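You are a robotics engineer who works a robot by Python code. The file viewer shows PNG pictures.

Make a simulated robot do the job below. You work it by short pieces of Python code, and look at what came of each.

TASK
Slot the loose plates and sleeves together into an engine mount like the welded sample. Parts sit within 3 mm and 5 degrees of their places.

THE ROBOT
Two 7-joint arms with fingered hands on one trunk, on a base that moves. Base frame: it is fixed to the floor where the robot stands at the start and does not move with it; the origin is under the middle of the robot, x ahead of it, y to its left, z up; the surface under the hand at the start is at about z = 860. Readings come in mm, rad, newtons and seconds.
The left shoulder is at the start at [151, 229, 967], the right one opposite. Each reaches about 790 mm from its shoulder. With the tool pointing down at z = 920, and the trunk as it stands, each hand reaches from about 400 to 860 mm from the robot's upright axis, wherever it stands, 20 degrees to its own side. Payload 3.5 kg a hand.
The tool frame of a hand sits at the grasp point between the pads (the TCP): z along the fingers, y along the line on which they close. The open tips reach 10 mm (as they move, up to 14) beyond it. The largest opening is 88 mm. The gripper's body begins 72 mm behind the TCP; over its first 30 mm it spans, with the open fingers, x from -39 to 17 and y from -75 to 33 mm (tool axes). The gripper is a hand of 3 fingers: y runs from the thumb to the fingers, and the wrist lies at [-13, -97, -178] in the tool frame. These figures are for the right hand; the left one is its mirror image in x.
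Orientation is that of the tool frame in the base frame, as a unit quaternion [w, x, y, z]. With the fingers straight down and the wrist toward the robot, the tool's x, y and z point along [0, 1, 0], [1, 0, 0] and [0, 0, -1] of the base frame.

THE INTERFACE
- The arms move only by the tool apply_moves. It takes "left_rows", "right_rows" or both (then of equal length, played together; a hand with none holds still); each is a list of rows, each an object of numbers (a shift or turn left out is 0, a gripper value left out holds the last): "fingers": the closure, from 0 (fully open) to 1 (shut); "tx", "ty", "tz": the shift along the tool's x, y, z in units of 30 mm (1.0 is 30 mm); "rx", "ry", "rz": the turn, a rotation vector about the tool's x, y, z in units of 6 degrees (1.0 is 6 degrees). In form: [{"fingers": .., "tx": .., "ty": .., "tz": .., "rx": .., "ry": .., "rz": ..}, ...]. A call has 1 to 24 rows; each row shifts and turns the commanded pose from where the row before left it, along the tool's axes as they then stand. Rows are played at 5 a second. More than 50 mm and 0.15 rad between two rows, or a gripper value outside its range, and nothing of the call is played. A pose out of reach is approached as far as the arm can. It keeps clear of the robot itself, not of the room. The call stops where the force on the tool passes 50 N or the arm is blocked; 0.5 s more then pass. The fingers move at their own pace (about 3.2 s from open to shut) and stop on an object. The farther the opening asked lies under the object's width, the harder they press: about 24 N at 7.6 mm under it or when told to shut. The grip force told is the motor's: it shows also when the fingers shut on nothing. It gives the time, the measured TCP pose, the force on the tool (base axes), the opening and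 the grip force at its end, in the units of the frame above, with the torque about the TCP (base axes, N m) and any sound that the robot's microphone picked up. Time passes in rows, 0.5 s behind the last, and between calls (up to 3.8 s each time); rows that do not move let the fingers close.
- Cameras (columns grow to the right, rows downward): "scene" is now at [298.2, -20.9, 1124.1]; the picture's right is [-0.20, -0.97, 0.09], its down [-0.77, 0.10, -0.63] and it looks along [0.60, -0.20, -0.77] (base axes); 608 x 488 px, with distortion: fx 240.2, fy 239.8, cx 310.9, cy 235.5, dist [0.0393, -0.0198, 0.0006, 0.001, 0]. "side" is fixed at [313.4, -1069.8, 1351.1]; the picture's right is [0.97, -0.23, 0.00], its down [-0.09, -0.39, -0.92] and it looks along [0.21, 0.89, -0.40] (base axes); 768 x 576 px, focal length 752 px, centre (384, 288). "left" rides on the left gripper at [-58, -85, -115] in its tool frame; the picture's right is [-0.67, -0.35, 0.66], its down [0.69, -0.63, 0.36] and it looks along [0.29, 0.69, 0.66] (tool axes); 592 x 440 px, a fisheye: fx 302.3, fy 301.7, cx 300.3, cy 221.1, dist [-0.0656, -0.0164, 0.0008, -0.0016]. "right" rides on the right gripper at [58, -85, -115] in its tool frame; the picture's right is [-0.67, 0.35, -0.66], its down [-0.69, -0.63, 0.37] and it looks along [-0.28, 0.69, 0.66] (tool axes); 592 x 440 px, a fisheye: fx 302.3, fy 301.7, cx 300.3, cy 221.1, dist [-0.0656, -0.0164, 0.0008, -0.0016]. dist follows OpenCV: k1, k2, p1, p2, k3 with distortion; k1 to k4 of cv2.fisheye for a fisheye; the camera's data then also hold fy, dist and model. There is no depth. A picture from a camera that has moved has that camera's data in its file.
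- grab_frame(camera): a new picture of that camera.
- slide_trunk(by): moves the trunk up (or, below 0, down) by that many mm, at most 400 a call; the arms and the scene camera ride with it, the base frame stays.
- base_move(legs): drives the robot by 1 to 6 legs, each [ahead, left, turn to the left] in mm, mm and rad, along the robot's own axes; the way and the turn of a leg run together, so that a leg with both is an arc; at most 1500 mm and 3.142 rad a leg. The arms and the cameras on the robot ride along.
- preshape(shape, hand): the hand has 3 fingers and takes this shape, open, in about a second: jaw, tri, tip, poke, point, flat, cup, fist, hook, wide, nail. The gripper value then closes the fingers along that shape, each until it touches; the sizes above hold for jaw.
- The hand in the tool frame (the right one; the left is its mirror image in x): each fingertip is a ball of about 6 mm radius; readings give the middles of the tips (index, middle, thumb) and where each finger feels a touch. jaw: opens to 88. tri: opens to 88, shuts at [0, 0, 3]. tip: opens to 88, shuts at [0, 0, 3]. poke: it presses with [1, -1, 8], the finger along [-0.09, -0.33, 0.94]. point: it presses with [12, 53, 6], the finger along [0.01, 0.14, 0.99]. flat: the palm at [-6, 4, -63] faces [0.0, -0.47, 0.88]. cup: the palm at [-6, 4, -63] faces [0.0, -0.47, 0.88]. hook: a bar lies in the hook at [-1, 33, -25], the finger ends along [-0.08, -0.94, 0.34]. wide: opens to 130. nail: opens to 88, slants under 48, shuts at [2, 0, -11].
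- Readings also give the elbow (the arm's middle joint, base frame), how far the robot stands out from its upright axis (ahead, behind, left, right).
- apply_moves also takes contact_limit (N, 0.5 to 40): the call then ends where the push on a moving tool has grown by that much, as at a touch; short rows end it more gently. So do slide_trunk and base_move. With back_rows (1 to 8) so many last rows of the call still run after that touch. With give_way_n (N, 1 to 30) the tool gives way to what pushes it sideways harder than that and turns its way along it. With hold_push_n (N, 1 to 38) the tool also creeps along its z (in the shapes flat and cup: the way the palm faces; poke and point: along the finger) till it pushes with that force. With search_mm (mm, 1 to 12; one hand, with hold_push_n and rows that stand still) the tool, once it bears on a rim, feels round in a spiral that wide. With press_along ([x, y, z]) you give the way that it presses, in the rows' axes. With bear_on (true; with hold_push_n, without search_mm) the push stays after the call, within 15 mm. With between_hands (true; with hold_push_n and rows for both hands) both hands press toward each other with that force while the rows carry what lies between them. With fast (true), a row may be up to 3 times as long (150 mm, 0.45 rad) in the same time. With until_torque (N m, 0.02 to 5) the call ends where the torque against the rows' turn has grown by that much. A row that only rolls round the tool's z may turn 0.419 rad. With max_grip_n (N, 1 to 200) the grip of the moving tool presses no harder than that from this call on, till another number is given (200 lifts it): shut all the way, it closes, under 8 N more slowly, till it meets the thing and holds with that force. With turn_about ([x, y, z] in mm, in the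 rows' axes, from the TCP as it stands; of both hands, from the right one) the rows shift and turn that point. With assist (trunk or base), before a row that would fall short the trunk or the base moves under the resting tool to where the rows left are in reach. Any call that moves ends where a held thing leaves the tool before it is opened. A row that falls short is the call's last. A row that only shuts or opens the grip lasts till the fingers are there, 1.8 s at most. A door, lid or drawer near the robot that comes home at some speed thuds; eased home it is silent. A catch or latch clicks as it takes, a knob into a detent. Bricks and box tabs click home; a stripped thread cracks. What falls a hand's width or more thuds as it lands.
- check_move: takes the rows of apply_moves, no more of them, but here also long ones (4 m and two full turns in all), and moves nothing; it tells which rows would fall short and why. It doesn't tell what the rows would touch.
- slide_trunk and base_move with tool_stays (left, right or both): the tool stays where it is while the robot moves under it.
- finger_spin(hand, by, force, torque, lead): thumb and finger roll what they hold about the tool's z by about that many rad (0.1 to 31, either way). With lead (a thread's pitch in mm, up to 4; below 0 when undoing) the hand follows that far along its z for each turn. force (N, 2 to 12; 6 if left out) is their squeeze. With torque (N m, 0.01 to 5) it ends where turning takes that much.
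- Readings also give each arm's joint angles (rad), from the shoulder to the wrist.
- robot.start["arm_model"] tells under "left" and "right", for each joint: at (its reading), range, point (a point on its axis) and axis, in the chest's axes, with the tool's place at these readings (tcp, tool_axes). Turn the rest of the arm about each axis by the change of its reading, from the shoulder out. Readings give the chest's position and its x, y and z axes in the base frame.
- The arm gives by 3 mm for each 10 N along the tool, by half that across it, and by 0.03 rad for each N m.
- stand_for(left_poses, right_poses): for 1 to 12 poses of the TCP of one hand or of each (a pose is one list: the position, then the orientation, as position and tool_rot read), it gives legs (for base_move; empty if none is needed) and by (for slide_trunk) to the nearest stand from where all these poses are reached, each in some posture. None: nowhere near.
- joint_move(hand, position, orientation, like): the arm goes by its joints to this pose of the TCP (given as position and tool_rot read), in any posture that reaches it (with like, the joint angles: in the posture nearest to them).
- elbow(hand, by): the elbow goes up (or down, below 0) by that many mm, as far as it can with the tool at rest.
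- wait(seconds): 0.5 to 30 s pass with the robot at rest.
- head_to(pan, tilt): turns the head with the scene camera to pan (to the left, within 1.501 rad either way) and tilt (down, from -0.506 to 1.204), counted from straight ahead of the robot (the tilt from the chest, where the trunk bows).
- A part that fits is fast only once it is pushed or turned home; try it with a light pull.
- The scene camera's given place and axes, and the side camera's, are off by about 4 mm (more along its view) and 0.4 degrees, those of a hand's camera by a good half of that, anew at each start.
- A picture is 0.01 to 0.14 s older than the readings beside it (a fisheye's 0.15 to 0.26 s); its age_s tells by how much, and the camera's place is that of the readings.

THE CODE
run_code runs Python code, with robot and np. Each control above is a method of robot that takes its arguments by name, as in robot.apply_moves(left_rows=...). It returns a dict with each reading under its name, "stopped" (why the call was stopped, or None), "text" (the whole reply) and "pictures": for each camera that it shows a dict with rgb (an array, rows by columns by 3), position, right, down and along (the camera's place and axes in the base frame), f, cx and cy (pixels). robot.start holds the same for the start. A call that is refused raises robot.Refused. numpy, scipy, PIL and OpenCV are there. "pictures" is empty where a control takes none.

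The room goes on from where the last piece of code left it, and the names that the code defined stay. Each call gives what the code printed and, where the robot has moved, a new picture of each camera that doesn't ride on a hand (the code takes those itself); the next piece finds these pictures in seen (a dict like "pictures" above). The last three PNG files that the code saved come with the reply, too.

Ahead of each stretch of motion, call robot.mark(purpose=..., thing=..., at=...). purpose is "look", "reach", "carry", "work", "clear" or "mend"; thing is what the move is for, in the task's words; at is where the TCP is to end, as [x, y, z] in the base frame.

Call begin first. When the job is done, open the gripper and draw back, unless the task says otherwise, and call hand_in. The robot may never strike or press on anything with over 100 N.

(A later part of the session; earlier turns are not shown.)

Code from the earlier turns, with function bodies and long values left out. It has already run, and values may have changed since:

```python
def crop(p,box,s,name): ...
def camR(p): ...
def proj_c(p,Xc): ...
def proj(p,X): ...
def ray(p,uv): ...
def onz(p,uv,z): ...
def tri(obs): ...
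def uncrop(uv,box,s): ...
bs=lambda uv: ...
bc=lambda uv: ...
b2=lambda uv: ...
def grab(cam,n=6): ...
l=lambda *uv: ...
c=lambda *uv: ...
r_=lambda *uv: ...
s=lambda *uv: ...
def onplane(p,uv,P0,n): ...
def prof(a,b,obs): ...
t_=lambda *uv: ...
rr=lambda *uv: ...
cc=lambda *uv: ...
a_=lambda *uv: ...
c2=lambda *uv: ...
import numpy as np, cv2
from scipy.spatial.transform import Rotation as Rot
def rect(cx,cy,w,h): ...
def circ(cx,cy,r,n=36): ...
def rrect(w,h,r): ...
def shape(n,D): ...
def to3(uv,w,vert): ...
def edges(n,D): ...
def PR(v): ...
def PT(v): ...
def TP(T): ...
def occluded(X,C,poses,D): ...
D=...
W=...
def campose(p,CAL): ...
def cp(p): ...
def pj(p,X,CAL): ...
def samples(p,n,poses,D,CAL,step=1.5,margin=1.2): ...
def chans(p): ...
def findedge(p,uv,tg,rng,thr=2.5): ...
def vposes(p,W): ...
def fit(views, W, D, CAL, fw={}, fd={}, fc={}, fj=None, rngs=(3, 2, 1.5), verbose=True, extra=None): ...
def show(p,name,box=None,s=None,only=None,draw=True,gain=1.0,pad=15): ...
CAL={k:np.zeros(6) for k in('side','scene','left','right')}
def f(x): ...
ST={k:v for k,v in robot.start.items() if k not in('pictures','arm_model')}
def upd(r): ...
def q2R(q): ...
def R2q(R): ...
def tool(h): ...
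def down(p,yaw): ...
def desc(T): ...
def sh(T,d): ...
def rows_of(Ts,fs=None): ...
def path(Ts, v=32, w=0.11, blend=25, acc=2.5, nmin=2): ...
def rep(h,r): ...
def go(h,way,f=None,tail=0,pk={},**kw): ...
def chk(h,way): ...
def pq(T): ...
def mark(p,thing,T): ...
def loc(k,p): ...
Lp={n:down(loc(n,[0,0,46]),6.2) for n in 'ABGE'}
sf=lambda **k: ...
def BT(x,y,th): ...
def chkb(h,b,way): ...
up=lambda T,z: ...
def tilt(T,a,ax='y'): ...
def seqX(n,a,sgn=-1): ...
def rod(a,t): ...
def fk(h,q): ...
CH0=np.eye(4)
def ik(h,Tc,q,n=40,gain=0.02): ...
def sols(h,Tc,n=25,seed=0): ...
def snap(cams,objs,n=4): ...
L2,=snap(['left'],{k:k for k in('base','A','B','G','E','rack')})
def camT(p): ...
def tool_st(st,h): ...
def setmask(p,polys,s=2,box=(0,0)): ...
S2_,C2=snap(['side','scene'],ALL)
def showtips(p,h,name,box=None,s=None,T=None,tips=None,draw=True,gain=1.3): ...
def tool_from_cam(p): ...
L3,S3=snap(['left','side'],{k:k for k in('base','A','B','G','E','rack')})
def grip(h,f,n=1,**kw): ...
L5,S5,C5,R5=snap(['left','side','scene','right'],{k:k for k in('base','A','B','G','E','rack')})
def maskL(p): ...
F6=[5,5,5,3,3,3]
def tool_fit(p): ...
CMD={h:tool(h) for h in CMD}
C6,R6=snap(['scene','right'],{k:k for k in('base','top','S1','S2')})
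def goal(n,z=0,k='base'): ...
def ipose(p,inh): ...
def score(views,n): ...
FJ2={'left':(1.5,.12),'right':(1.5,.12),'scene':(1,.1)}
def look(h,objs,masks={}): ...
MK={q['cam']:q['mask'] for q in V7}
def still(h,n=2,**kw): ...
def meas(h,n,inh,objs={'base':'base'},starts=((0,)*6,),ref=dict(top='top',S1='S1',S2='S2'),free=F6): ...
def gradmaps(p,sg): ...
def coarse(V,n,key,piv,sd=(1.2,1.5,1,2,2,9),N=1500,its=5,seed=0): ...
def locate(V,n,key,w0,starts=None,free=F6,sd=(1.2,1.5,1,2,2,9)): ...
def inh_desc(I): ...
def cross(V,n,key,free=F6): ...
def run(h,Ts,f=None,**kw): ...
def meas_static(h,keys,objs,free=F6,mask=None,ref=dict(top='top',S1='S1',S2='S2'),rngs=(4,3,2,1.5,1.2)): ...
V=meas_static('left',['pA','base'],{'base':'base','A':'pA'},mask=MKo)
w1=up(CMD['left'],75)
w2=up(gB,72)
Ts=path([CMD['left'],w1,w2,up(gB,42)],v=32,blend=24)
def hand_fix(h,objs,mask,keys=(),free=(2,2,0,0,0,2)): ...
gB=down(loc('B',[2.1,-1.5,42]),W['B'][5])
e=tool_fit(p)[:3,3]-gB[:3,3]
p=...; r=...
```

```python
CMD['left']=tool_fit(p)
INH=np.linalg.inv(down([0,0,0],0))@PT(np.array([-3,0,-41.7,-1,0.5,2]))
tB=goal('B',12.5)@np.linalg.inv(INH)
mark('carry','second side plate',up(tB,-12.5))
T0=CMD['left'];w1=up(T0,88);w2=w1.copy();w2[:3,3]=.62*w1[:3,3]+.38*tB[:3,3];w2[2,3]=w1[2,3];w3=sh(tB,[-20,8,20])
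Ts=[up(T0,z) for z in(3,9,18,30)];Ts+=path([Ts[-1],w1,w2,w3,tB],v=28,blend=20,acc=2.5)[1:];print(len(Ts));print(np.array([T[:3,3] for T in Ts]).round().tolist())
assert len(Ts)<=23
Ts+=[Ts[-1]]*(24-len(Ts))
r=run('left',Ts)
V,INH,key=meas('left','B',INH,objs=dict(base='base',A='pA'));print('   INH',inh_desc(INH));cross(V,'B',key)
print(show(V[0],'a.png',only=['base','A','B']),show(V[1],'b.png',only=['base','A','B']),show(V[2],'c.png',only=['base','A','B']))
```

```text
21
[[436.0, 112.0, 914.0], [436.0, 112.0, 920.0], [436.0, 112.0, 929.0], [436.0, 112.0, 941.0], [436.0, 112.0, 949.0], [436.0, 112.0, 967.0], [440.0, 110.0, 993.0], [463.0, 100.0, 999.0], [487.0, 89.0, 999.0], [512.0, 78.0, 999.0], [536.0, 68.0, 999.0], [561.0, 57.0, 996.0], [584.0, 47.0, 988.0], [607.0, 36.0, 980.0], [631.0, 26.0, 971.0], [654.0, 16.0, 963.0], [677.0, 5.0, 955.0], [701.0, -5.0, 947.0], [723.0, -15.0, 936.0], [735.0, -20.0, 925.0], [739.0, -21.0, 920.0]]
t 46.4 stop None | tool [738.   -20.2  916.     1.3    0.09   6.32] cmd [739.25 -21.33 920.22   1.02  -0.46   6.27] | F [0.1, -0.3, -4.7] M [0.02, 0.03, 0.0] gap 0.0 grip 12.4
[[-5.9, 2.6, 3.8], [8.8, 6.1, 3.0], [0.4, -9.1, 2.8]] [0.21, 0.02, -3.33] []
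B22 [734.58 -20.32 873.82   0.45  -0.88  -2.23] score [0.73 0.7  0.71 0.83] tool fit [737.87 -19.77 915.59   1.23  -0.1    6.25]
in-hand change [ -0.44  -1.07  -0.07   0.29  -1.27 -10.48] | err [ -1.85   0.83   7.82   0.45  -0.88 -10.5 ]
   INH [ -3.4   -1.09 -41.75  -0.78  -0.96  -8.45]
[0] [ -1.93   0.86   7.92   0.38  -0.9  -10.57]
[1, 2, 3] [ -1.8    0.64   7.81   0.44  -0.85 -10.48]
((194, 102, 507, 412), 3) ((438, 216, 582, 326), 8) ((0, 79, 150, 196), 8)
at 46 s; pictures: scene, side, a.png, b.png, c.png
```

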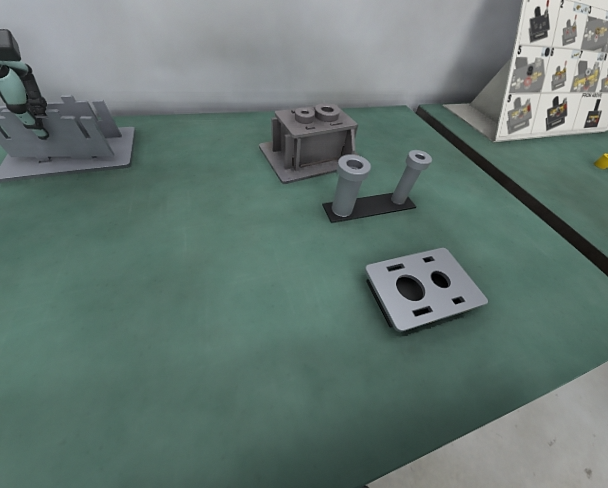

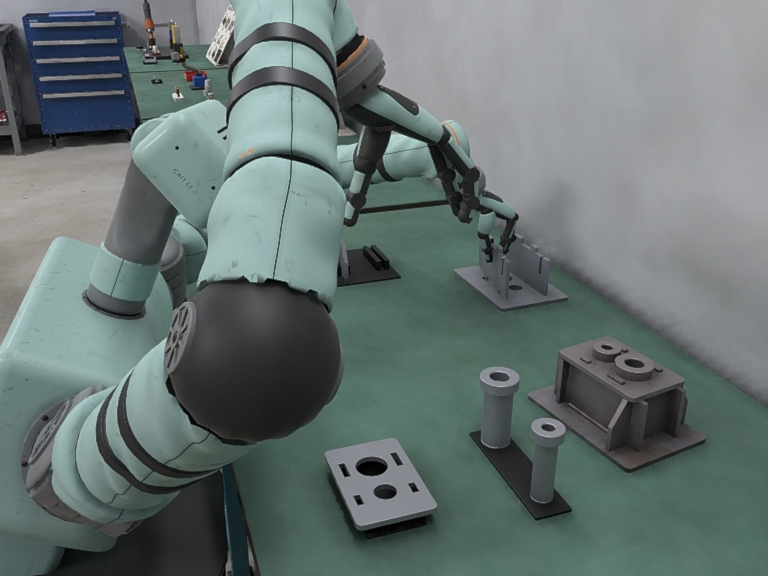

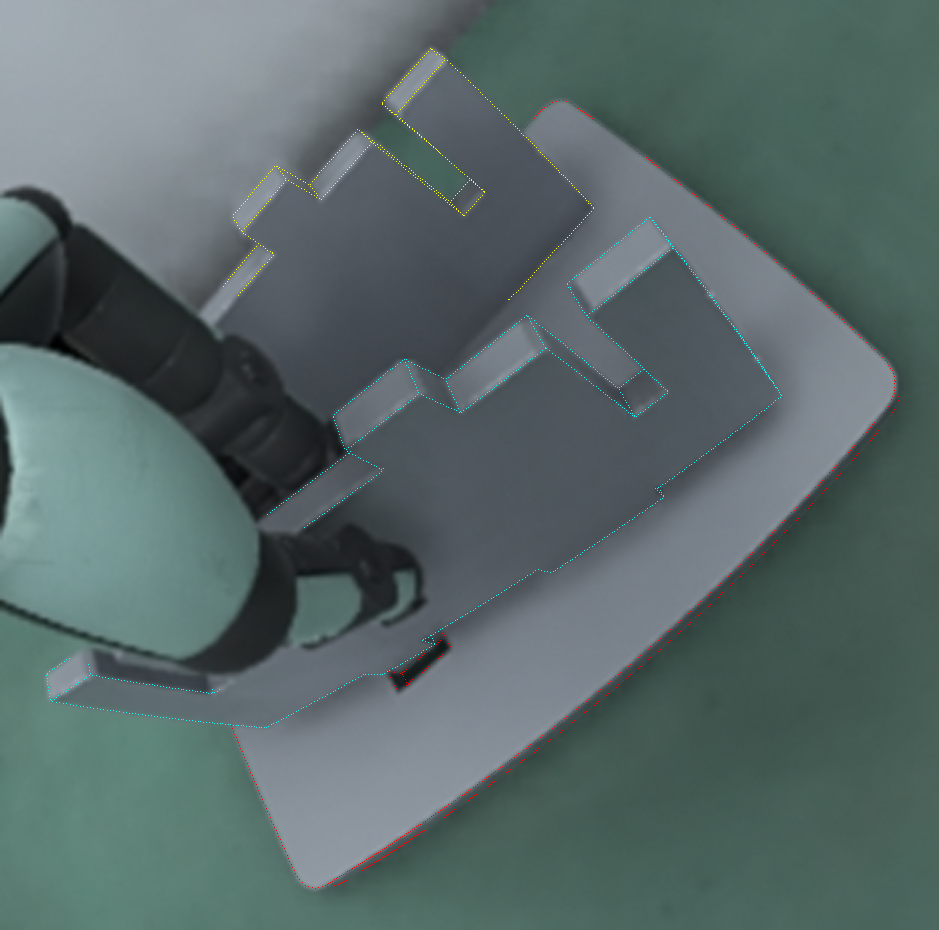

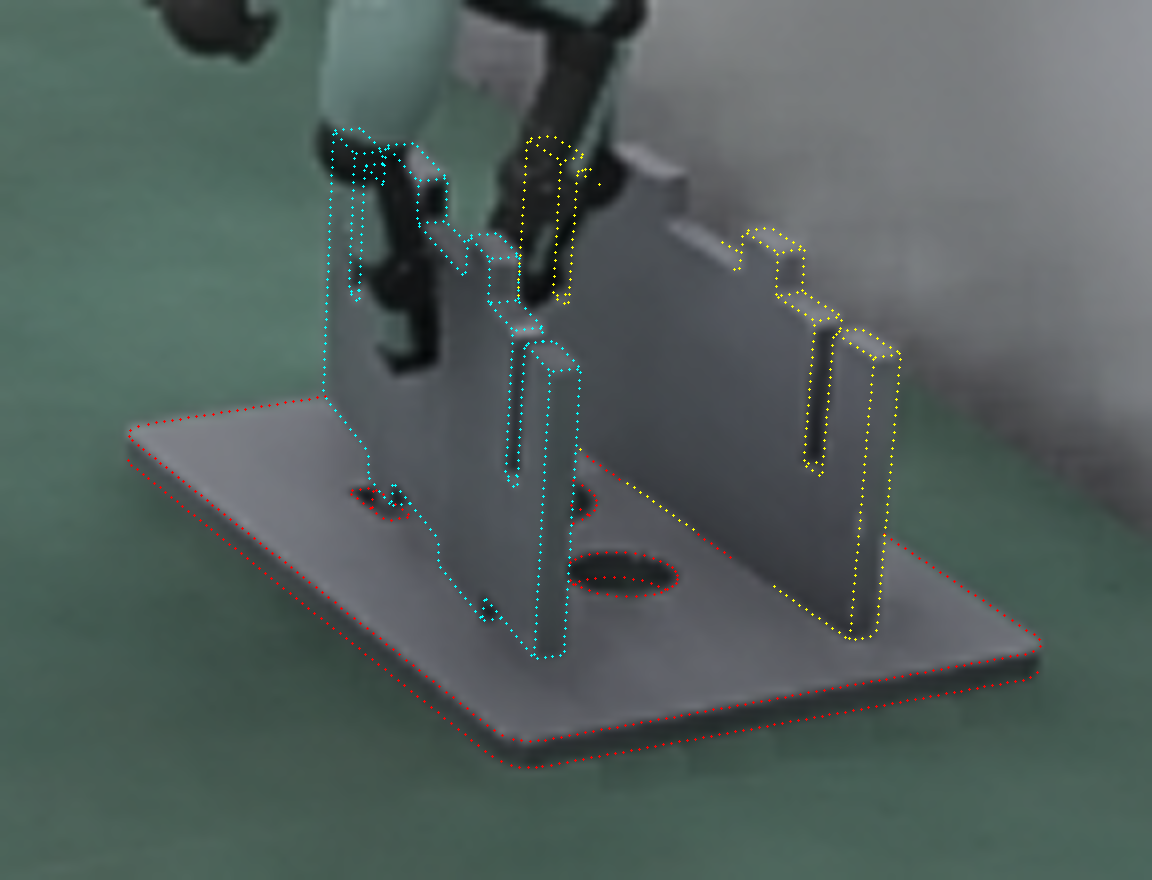

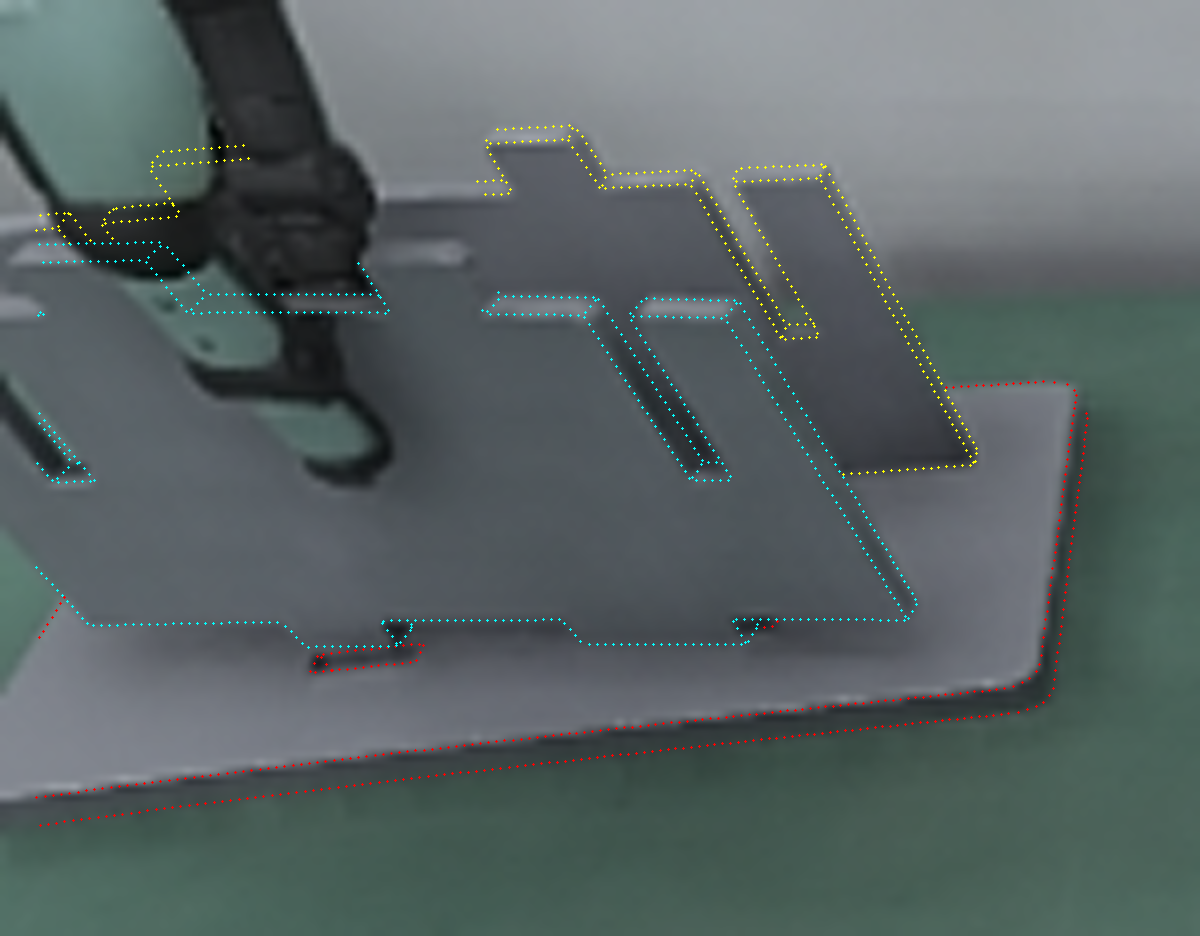

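```python
def automask(p,h,T=None):
    # rough silhouette of the working hand in another camera
    T=tool(h) if T is None else T;sg=1 if h=='left' else -1;tp=np.array(ST[h+'_fingertips']);m=np.zeros(p['rgb'].shape[:2],np.uint8)
    ch=[[(t,7),(t*[1,.8,0]+[0,14,-16],9),(t*[1,.6,0]+[0,24,-32],12),([t[0],24,-76],14),([sg*8,-20,-100],35)] for t in tp[:2]]
    t=tp[2];ch.append([(t,8),(t*[1,.85,0]+[sg*4,-6,-16],11),(t*[1,.6,0]+[sg*6,-16,-45],15),([sg*8,-25,-80],20)])
    for c_ in ch:
        for (a,ra),(b,rb) in zip(c_[:-1],c_[1:]):
            d=np.random.RandomState(0).randn(120,3);d/=np.linalg.norm(d,axis=1)[:,None]
            X=np.vstack([np.array(a)+d*ra,np.array(b)+d*rb])@T[:3,:3].T+T[:3,3]
            cv2.fillConvexPoly(m,cv2.convexHull(np.round(pj(p,X,CAL)).clip(-3000,3000).astype(np.int32)),1)
    return m
MKB={'right':R6['mask'].copy(),'left':MK['left'].copy()}
def look(h,objs,masks={}):
    V=snap([h,'side','scene','right' if h=='left' else 'left'],objs)
    V[0]['mask']=masks[h]
    for q in V[1:]:
        q['mask']=automask(q,h)
        if q['cam'] in('left','right'):q['mask']|=masks[q['cam']]
        if q['cam']=='side' and 'sidex' in masks:q['mask']|=masks['sidex']
    return V
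CMD['left']=tool_fit(V[0])
r=go('left',[goal('B',7.8)@np.linalg.inv(INH)],tail=2,pk=dict(v=8,w=0.05))
V,INH,key=meas('left','B',INH,objs=dict(base='base',A='pA'));print('   INH',inh_desc(INH));cross(V,'B',key)
show(V[0],'a.png',only=['base','A','B']);show(V[1],'b.png',only=['base','A','B'])
```

```text
t 48.1 stop None | tool [741.7  -20.5  915.6    1.15   0.57  16.84] cmd [740.24 -19.32 915.51   0.92   0.84  16.74] | F [-0.1, 1.1, -3.9] M [0.02, -0.01, -0.01] gap 0.0 grip 11.9
B23 [739.29 -21.98 874.45  -0.54  -0.6    9.35] score [0.7  0.77 0.67 0.79] tool fit [742.31 -19.44 916.11   1.     0.4   16.83]
in-hand change [ 0.24 -1.17  0.07 -0.68 -0.18  0.99] | err [ 2.58 -1.48  8.45 -0.54 -0.6   1.07]
   INH [ -3.33  -2.29 -41.66  -1.48  -1.13  -7.46]
[0] [ 2.6  -1.58  8.54 -0.65 -0.6   1.02]
[1, 2, 3] [ 2.39 -1.25  8.4  -0.27 -0.55  1.08]
at 48 s; pictures: scene, side, a.png, b.png
```

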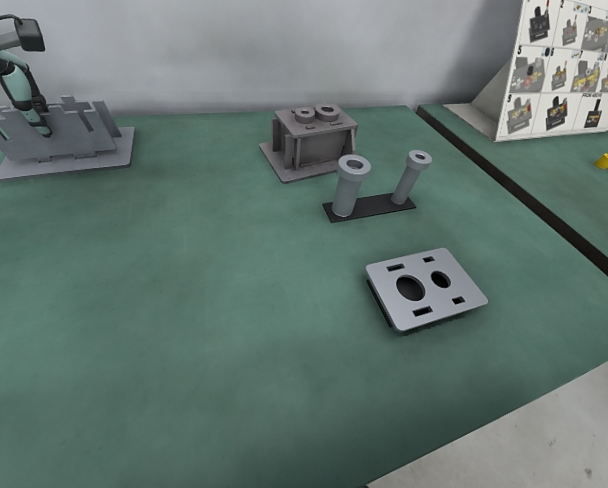

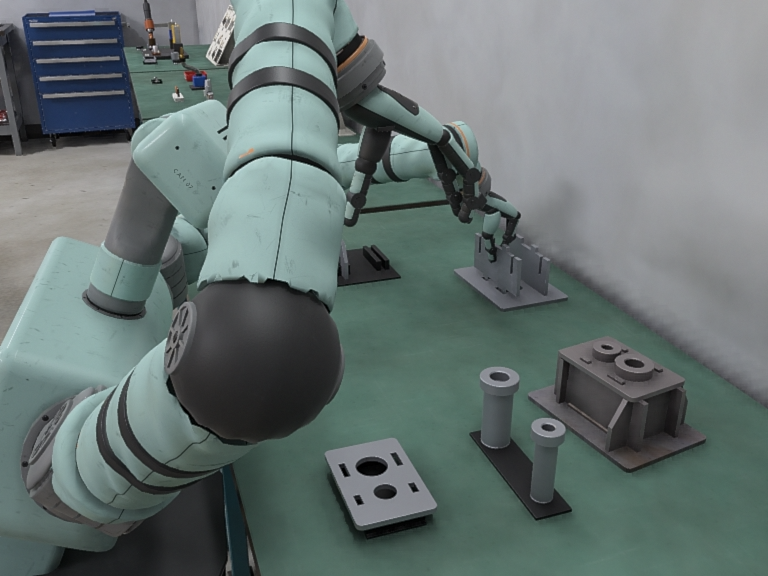

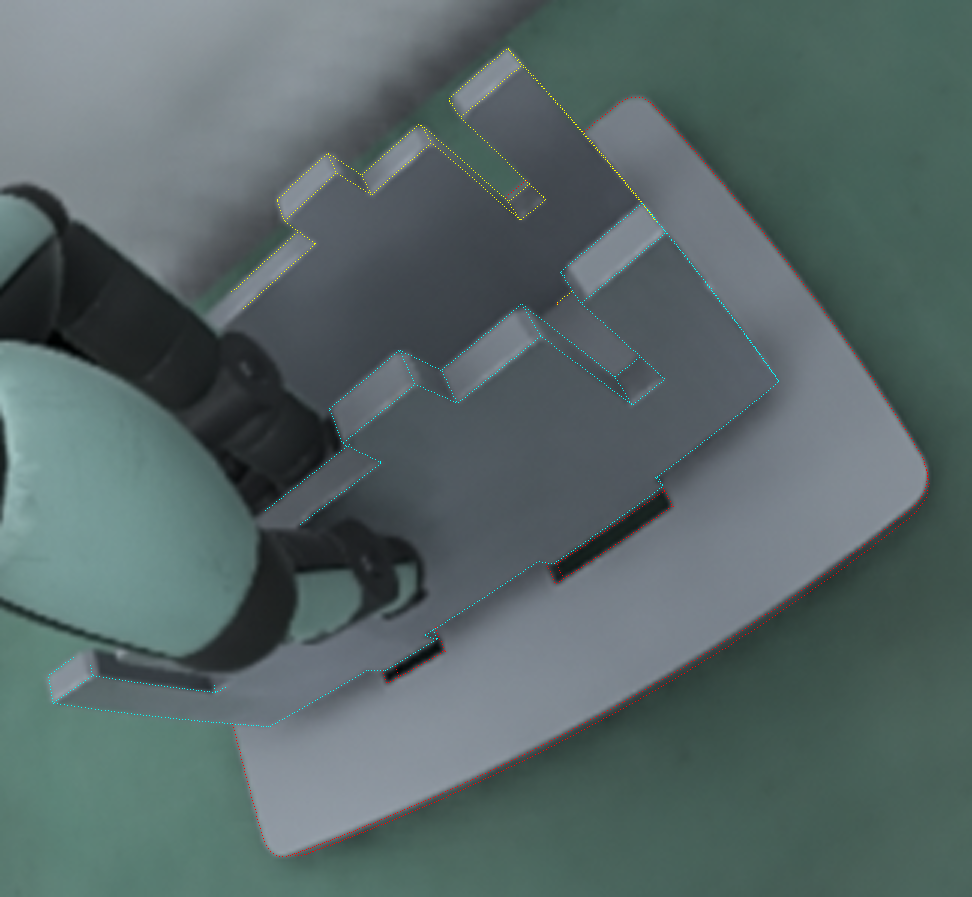

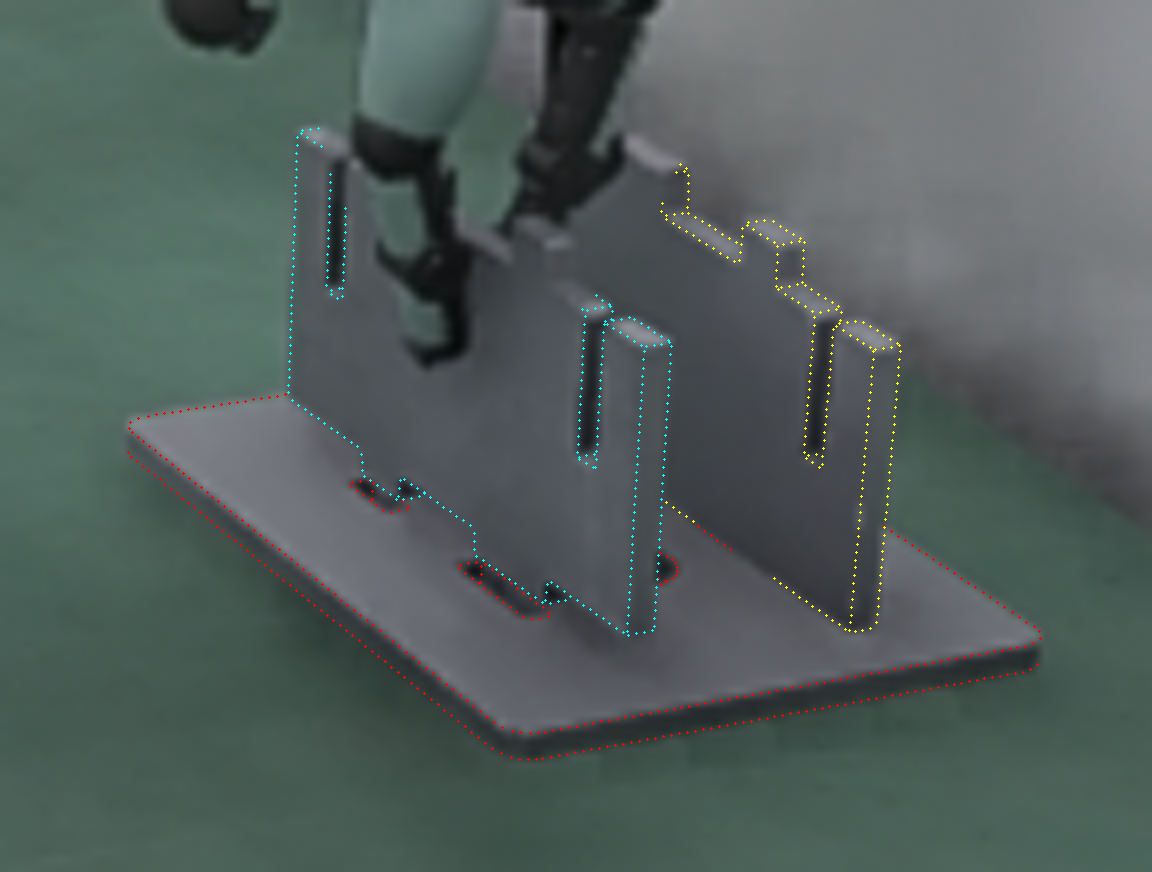

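```python
CMD['left']=tool_fit(V[0])
r=go('left',[goal('B',7.0)@np.linalg.inv(INH)],tail=2,pk=dict(v=8,w=0.05))
V,INH,key=meas('left','B',INH,objs=dict(base='base',A='pA'));print('   INH',inh_desc(INH));cross(V,'B',key)
show(V[0],'a.png',only=['base','A','B'])
```

```text
t 49.0 stop None | tool [739.9  -19.6  915.5    1.69   1.56  15.96] cmd [740.08 -18.73 914.65   1.62   0.93  15.77] | F [0.4, -1.0, -3.6] M [0.06, 0.0, 0.02] gap 0.0 grip 12.1
B24 [735.98 -20.71 873.98   0.05   0.52   8.55] score [0.72 0.79 0.72 0.72] tool fit [739.82 -18.61 915.65   1.5    1.42  15.96]
in-hand change [ 0.07  0.23 -0.05  0.23  0.05  0.08] | err [-0.52  0.25  7.98  0.05  0.52  0.27]
   INH [ -3.23  -2.07 -41.72  -1.26  -1.08  -7.38]
[0] [-0.48  0.2   8.   -0.01  0.54  0.26]
[1, 2, 3] [-0.63  0.22  8.01  0.2   0.47  0.24]
at 49 s; pictures: scene, side, a.png
```

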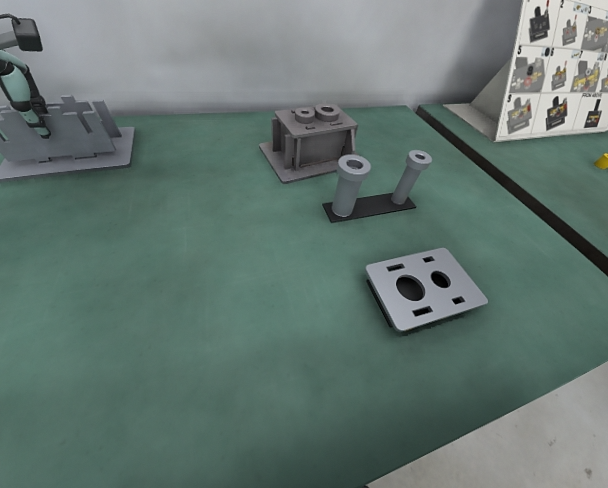

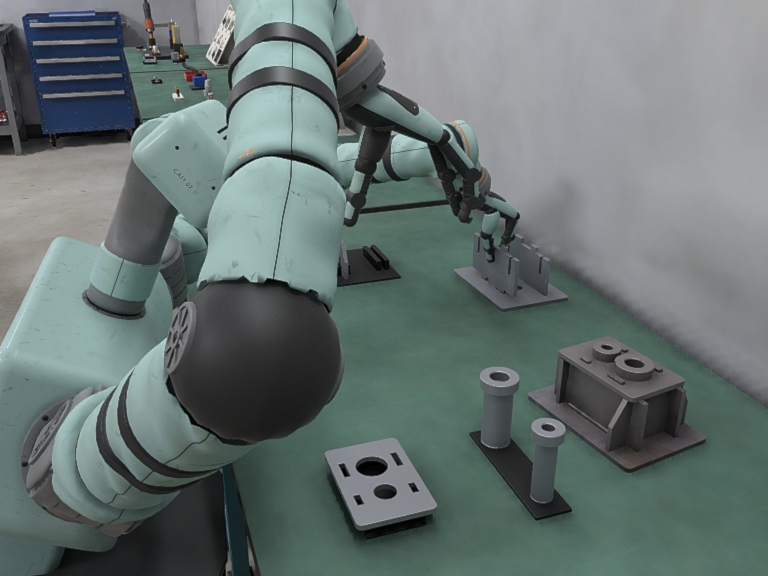

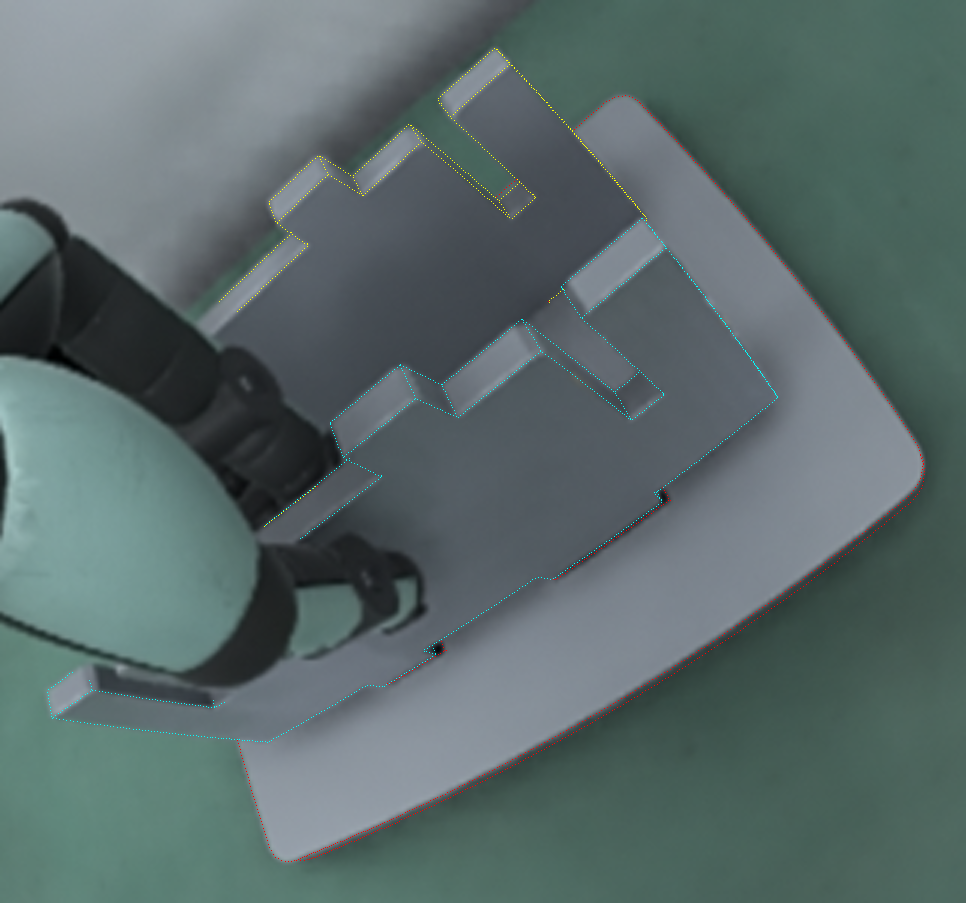

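```python
CMD['left']=tool_fit(V[0]);Ii=np.linalg.inv(INH)
mark('work','second side plate',goal('B')@Ii)
r=run('left',[goal('B',z)@Ii for z in(7.0,5.6,4.2,2.6,1,-.6,-1.8,-1.8)],contact_limit=6)
V,INH,key=meas('left','B',INH,objs=dict(base='base',A='pA'));print('   INH',inh_desc(INH));cross(V,'B',key)
show(V[0],'a.png',only=['base','A','B']);show(V[1],'b.png',only=['base','A','B'])
```

```text
t 50.8 stop None | tool [739.7  -18.9  908.1    1.46   1.11  15.38] cmd [739.99 -18.82 905.9    1.39   0.91  15.68] | F [-0.2, -0.3, 0.9] M [0.01, 0.05, 0.0] gap 0.0 grip 11.7
[[-5.9, 2.6, 3.8], [8.8, 6.1, 3.0], [-1.3, -9.1, 2.7]] None []
B25 [736.17 -20.99 866.59  -0.21   0.01   8.12] score [0.7  0.85 0.73 0.8 ] tool fit [739.6  -18.41 907.9    1.32   0.95  15.38]
in-hand change [-0.01 -0.48  0.38 -0.14 -0.02  0.14] | err [-0.36 -0.06  0.59 -0.21  0.01 -0.15]
   INH [ -3.31  -2.53 -41.33  -1.4   -1.1   -7.24]
[0] [-0.28 -0.12  0.75 -0.29 -0.01 -0.22]
[1, 2, 3] [-0.37  0.31  0.39 -0.01  0.16 -0.09]
at 51 s; pictures: scene, side, a.png, b.png
```

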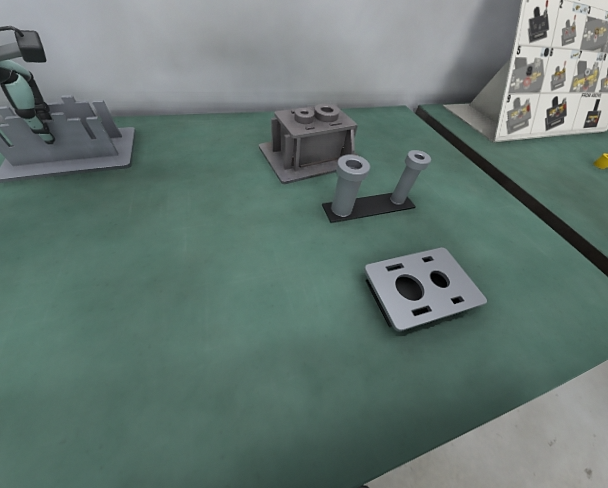

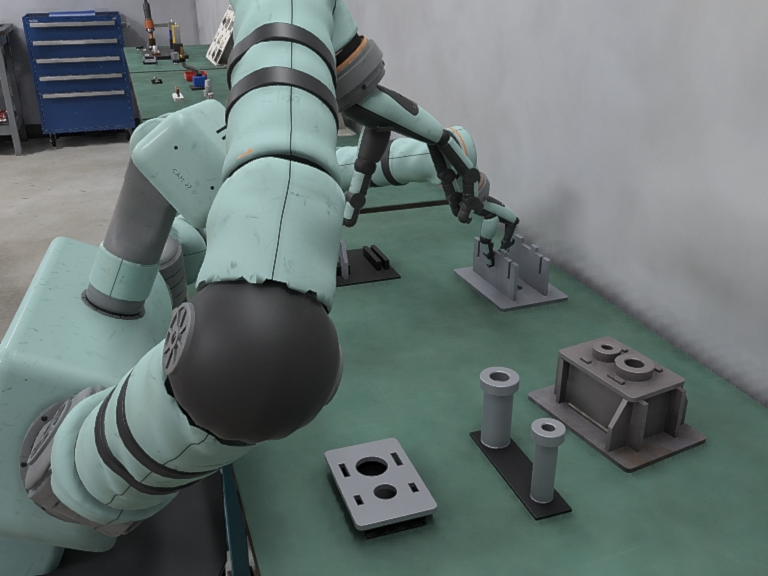

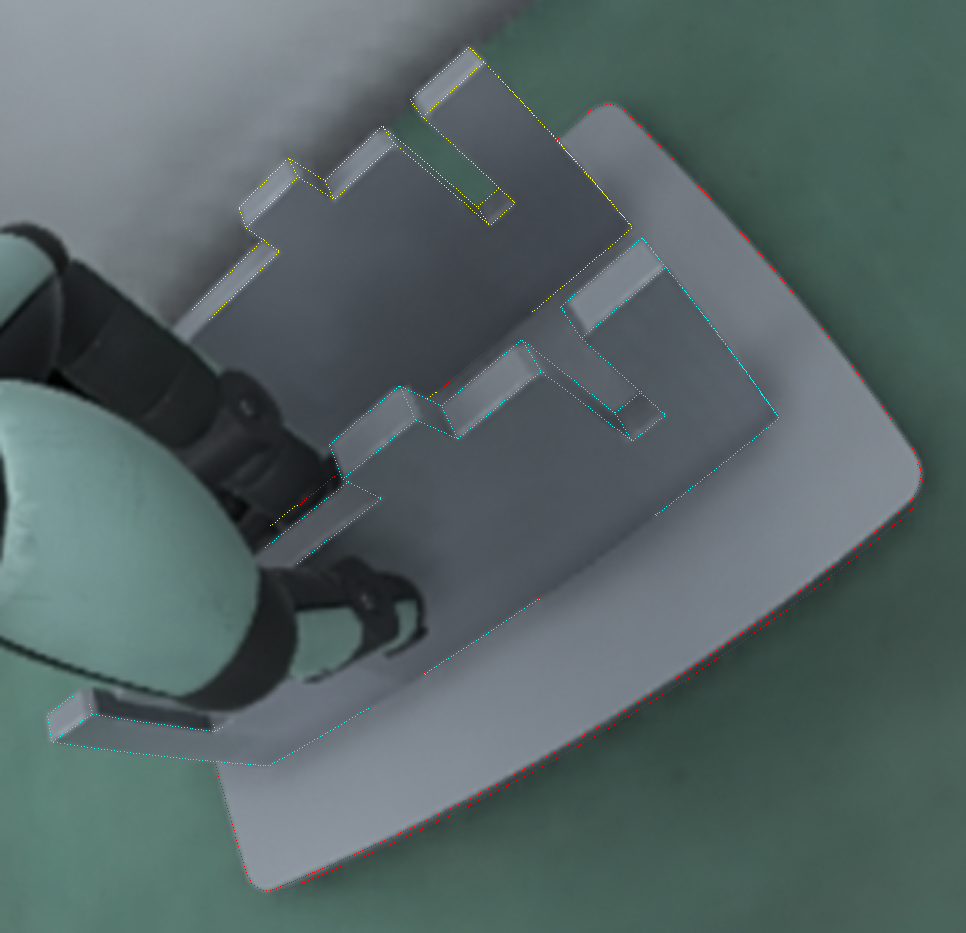

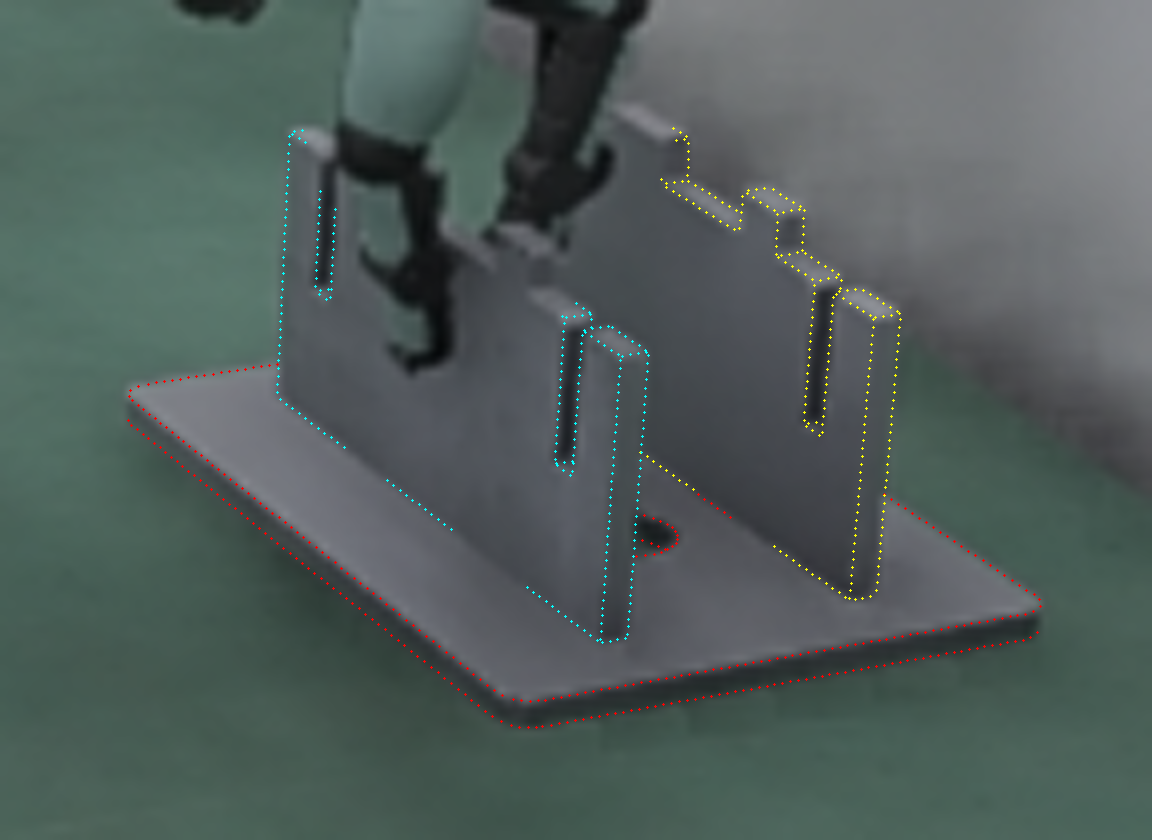

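```python
mark('clear','second side plate',up(CMD['left'],60))
r=grip('left',0.74,1)
W['pB']=TP(goal('B',.3))
MKo=dict(MK,left=L3['mask']|MK['left'])
V=meas_static('left',['pA','pB','base'],{'base':'base','A':'pA','B':'pB'},mask=MKo)
CMD['left']=tool_fit(V[0])
def Ryaw(a): T=np.eye(4);T[:3,:3]=Rot.from_euler('z',a,degrees=True).as_matrix();return T
for a in(12,16,20,24):
    g=tilt(down(loc('G',[2.3,2,49]),W['G'][5]),a);I=np.linalg.inv(g)@PT(W['G'])
    for dy in(-10,0,12):
        pl=goal('G')@np.linalg.inv(Ryaw(-dy)@I)
        t=robot.check_move(left_rows=rows_of([CMD['left'],up(CMD['left'],70),up(g,60),g,up(g,40),sh(pl,[-20,30,80]),up(pl,73),pl]))['text'].split('\n')[0][:130]
        Ci=np.linalg.inv(BT(*ST['robot x, y, heading'])@CH0);q,e,m,s_,_=ik('left',Ci@up(pl,73),[1.95,0.99,-0.35,0.74,2.25,-2.25,-0.48])
        print(a,dy,desc(pl),t,q,round(e,1))
show(V[0],'a.png',only=['base','A','B'])
```

```text
t 53.5 stop None | tool [739.6  -18.8  906.8    1.46   1.11  15.38] cmd [739.99 -18.82 905.9    1.39   0.91  15.68] | F [0.0, -0.6, -0.1] M [-0.02, -0.02, -0.01] gap 22.5 grip 0.1
base [764.15 -16.9  866.     0.     0.     8.27] [0.58 0.86 0.73 0.6 ] 
A [791.93 -12.77 866.52  -0.01  -0.58   7.78] [0.74 0.77 0.52 0.66] ('err', array([ 0.09,  0.1 ,  0.52, -0.01, -0.58, -0.49]))
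B [736.23 -21.01 866.56  -0.1   -0.41   8.23] [0.7  0.86 0.73 0.81] ('err', array([-0.22, -0.05,  0.56, -0.1 , -0.41, -0.04]))
tool fit [740.31 -18.   908.04   1.38   0.88  15.44]
12 -10 [759.27  30.59 915.    11.82  -2.08 -71.95] every row is in reach [ 1.92  0.96 -0.33  0.7   2.19 -2.22 -0.32] 0.0
12 0 [759.27  30.59 915.    12.    -0.01 -81.73] every row is in reach [ 2.07  0.87 -0.29  0.4   2.16 -2.38 -0.51] 0.0
12 12 [759.27  30.59 915.    11.75   2.47 -93.48] left hand would fall short: row 5, 6 (row 5: joint 5 at its end (1 is at the shoulder); short by 3.0 mm and 0.017 rad; another pos [ 2.2   0.8  -0.08  0.14  1.91 -2.51 -0.73] 13.7
16 -10 [759.27  30.59 915.    15.77  -2.75 -72.11] every row is in reach [ 1.85  1.   -0.32  0.84  2.18 -2.14 -0.34] 0.0
16 0 [759.27  30.59 915.    16.    -0.01 -81.73] every row is in reach [ 1.96  0.94 -0.34  0.64  2.24 -2.29 -0.48] 0.0
16 12 [759.27  30.59 915.    15.67   3.28 -93.28] every row is in reach [ 2.18  0.82 -0.19  0.19  2.   -2.45 -0.78] 2.8
20 -10 [759.27  30.59 915.    19.72  -3.41 -72.32] every row is in reach [ 1.79  1.03 -0.3   0.96  2.14 -2.06 -0.37] 0.0
20 0 [759.27  30.59 915.    20.    -0.01 -81.73] every row is in reach [ 1.88  0.98 -0.33  0.79  2.23 -2.2  -0.5 ] 0.0
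20 12 [759.27  30.59 915.    19.6    4.07 -93.03] every row is in reach [ 2.02  0.91 -0.39  0.53  2.3  -2.39 -0.67] 0.0
24 -10 [759.27  30.59 915.    23.67  -4.06 -72.58] every row is in reach [ 1.73  1.05 -0.27  1.06  2.1  -1.98 -0.4 ] 0.0
24 0 [759.27  30.59 915.    24.    -0.01 -81.73] every row is in reach [ 1.81  1.02 -0.31  0.92  2.2  -2.12 -0.53] 0.0
24 12 [759.27  30.59 915.    23.53   4.84 -92.72] every row is in reach [ 1.93  0.97 -0.38  0.72  2.3  -2.29 -0.68] 0.0
at 53 s; pictures: scene, side, a.png
```

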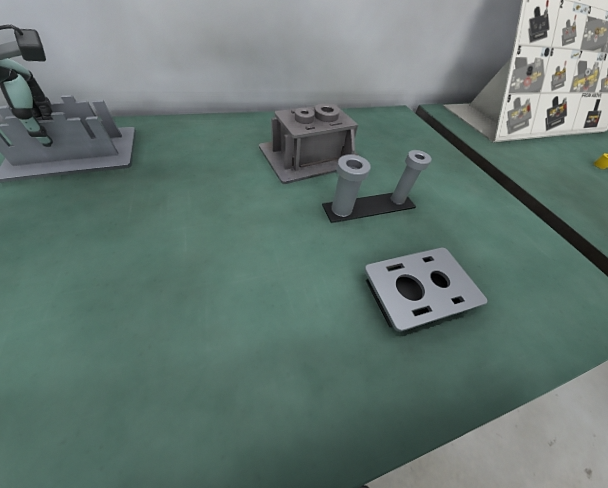

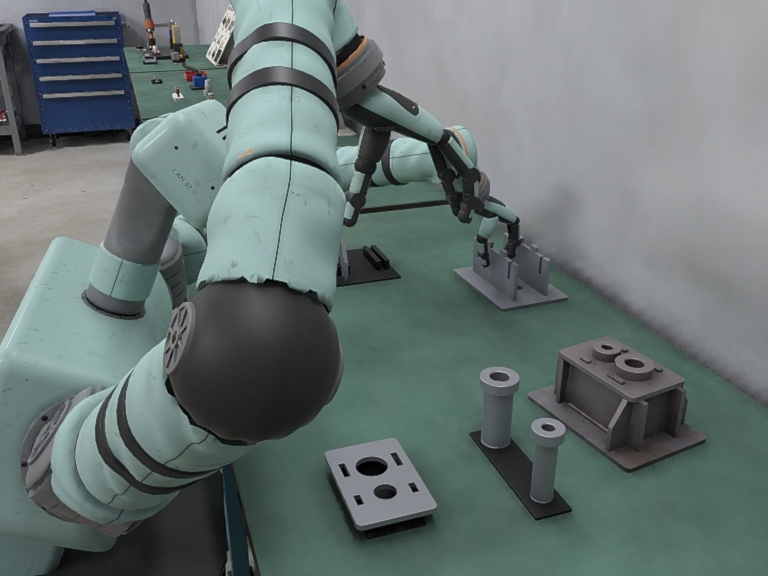

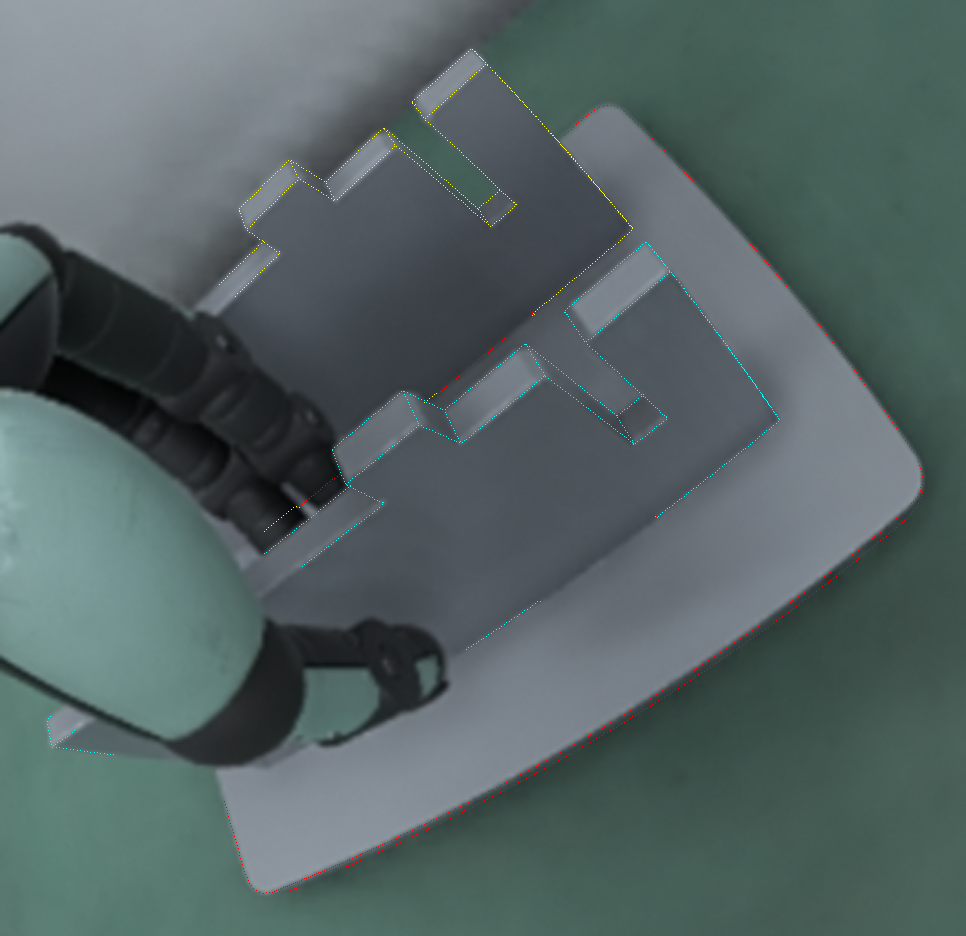

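```python
print(ST['left_elbow'],ST['left_joint angles'])
Tt=tool_fit(L5);Ti=np.linalg.inv(Tt)
for nm,uv in dict(pin=(303,298),edge=(330,300),mid=(370,355),dip=(390,385)).items():
    for y in(14,18,22,26,30):
        X=onplane(cp(L5),uncrop(uv,(200,140),4),(Tt@[0,y,0,1])[:3],Tt[:3,1])[0];print(nm,(Ti@np.r_[X,1])[:3],end=' ')
    print()
Tt=tool_fit(L2);Ti=np.linalg.inv(Tt)
for nm,a,b in[('pip',(100,62),(515,150)),('dip',(215,160),(568,298))]:
    X,e=tri([(cp(L2),uncrop(a,(240,180),4)),(cp(C2),uncrop(b,(40,80),7))]);print(nm,(Ti@np.r_[X,1])[:3],e)
Tt=tool_fit(L5);Ti=np.linalg.inv(Tt)
X,e=tri([(cp(L5),uncrop((303,298),(200,140),4)),(cp(C5),uncrop((645,140),(30,100),7))]);print((Ti@np.r_[X,1])[:3],e)
```

```text
[430.3, 139.2, 1015.1] [1.97, 1.23, -1.124, 1.538, 1.784, -1.827, 1.574]
pin [-14.8   14.   -32.47] pin [-13.07  18.   -29.18] pin [-11.34  22.   -25.9 ] pin [ -9.6   26.   -22.62] pin [ -7.87  30.   -19.33] 
edge [-16.14  14.   -29.44] edge [-14.47  18.   -26.03] edge [-12.79  22.   -22.63] edge [-11.11  26.   -19.22] edge [ -9.43  30.   -15.81] 
mid [-12.47  14.   -19.15] mid [-10.64  18.   -15.32] mid [ -8.81  22.   -11.49] mid [-6.98 26.   -7.66] mid [-5.15 30.   -3.82] 
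dip [-10.16  14.   -13.24] dip [-8.24 18.   -9.16] dip [-6.31 22.   -5.09] dip [-4.39 26.   -1.01] dip [-2.47 30.    3.06] 
pip [-12.61  33.18 -30.05] [array([-0.1,  0.1]), array([0.1, 0. ])]
dip [-11.4   27.15 -10.32] [array([ 0.2, -0.3]), array([-0.2, -0. ])]
[-12.47  19.61 -27.85] [array([ 0.2, -0.1]), array([-0.1, -0. ])]
at 53 s; pictures: none, as the robot has not moved
```

```python
gG=tilt(down(loc('G',[2.6,1.5,48]),W['G'][5]),20)
w1=up(CMD['left'],72);w2=up(gG,62)
mark('reach','gusset plate',gG)
r=go('left',[w1,w2,up(gG,32)],f=lambda n:[None]*5+[0.62]*(n-5),pk=dict(v=32,blend=22),tail=1);print(r['left_joint angles'],r['left_elbow'])
OB=dict(base='base',A='pA',B='pB')
p=hand_fix('left',dict(OB,G='G',E='E',rack='rack'),L2['mask']);print(desc(gG))
show(p,'a.png',(150,0,592,440),2)
```

```text
t 56.5 stop None | tool [504.9  119.3  943.3   20.3   -0.18   6.06] cmd [505.85 120.24 943.63  20.     0.     6.08] | F [-0.4, -0.4, -0.5] M [0.03, 0.0, -0.01] gap 32.3 grip 0.0
[2.026, 2.098, -1.084, 2.332, 2.059, -1.885, 1.311] [194.7, 236.9, 1044.2]
tool fit [504.73 120.66 940.88  19.9   -1.02   5.53] cam [504.31 118.09 941.45  20.17  -0.26   5.87] {'base': array([0.54]), 'A': array([0.43]), 'B': array([0.29]), 'G': array([0.33]), 'E': array([0]), 'rack': array([0.39])}
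[505.85 120.24 911.63  20.     0.     6.08]
at 57 s; pictures: scene, side, a.png
```

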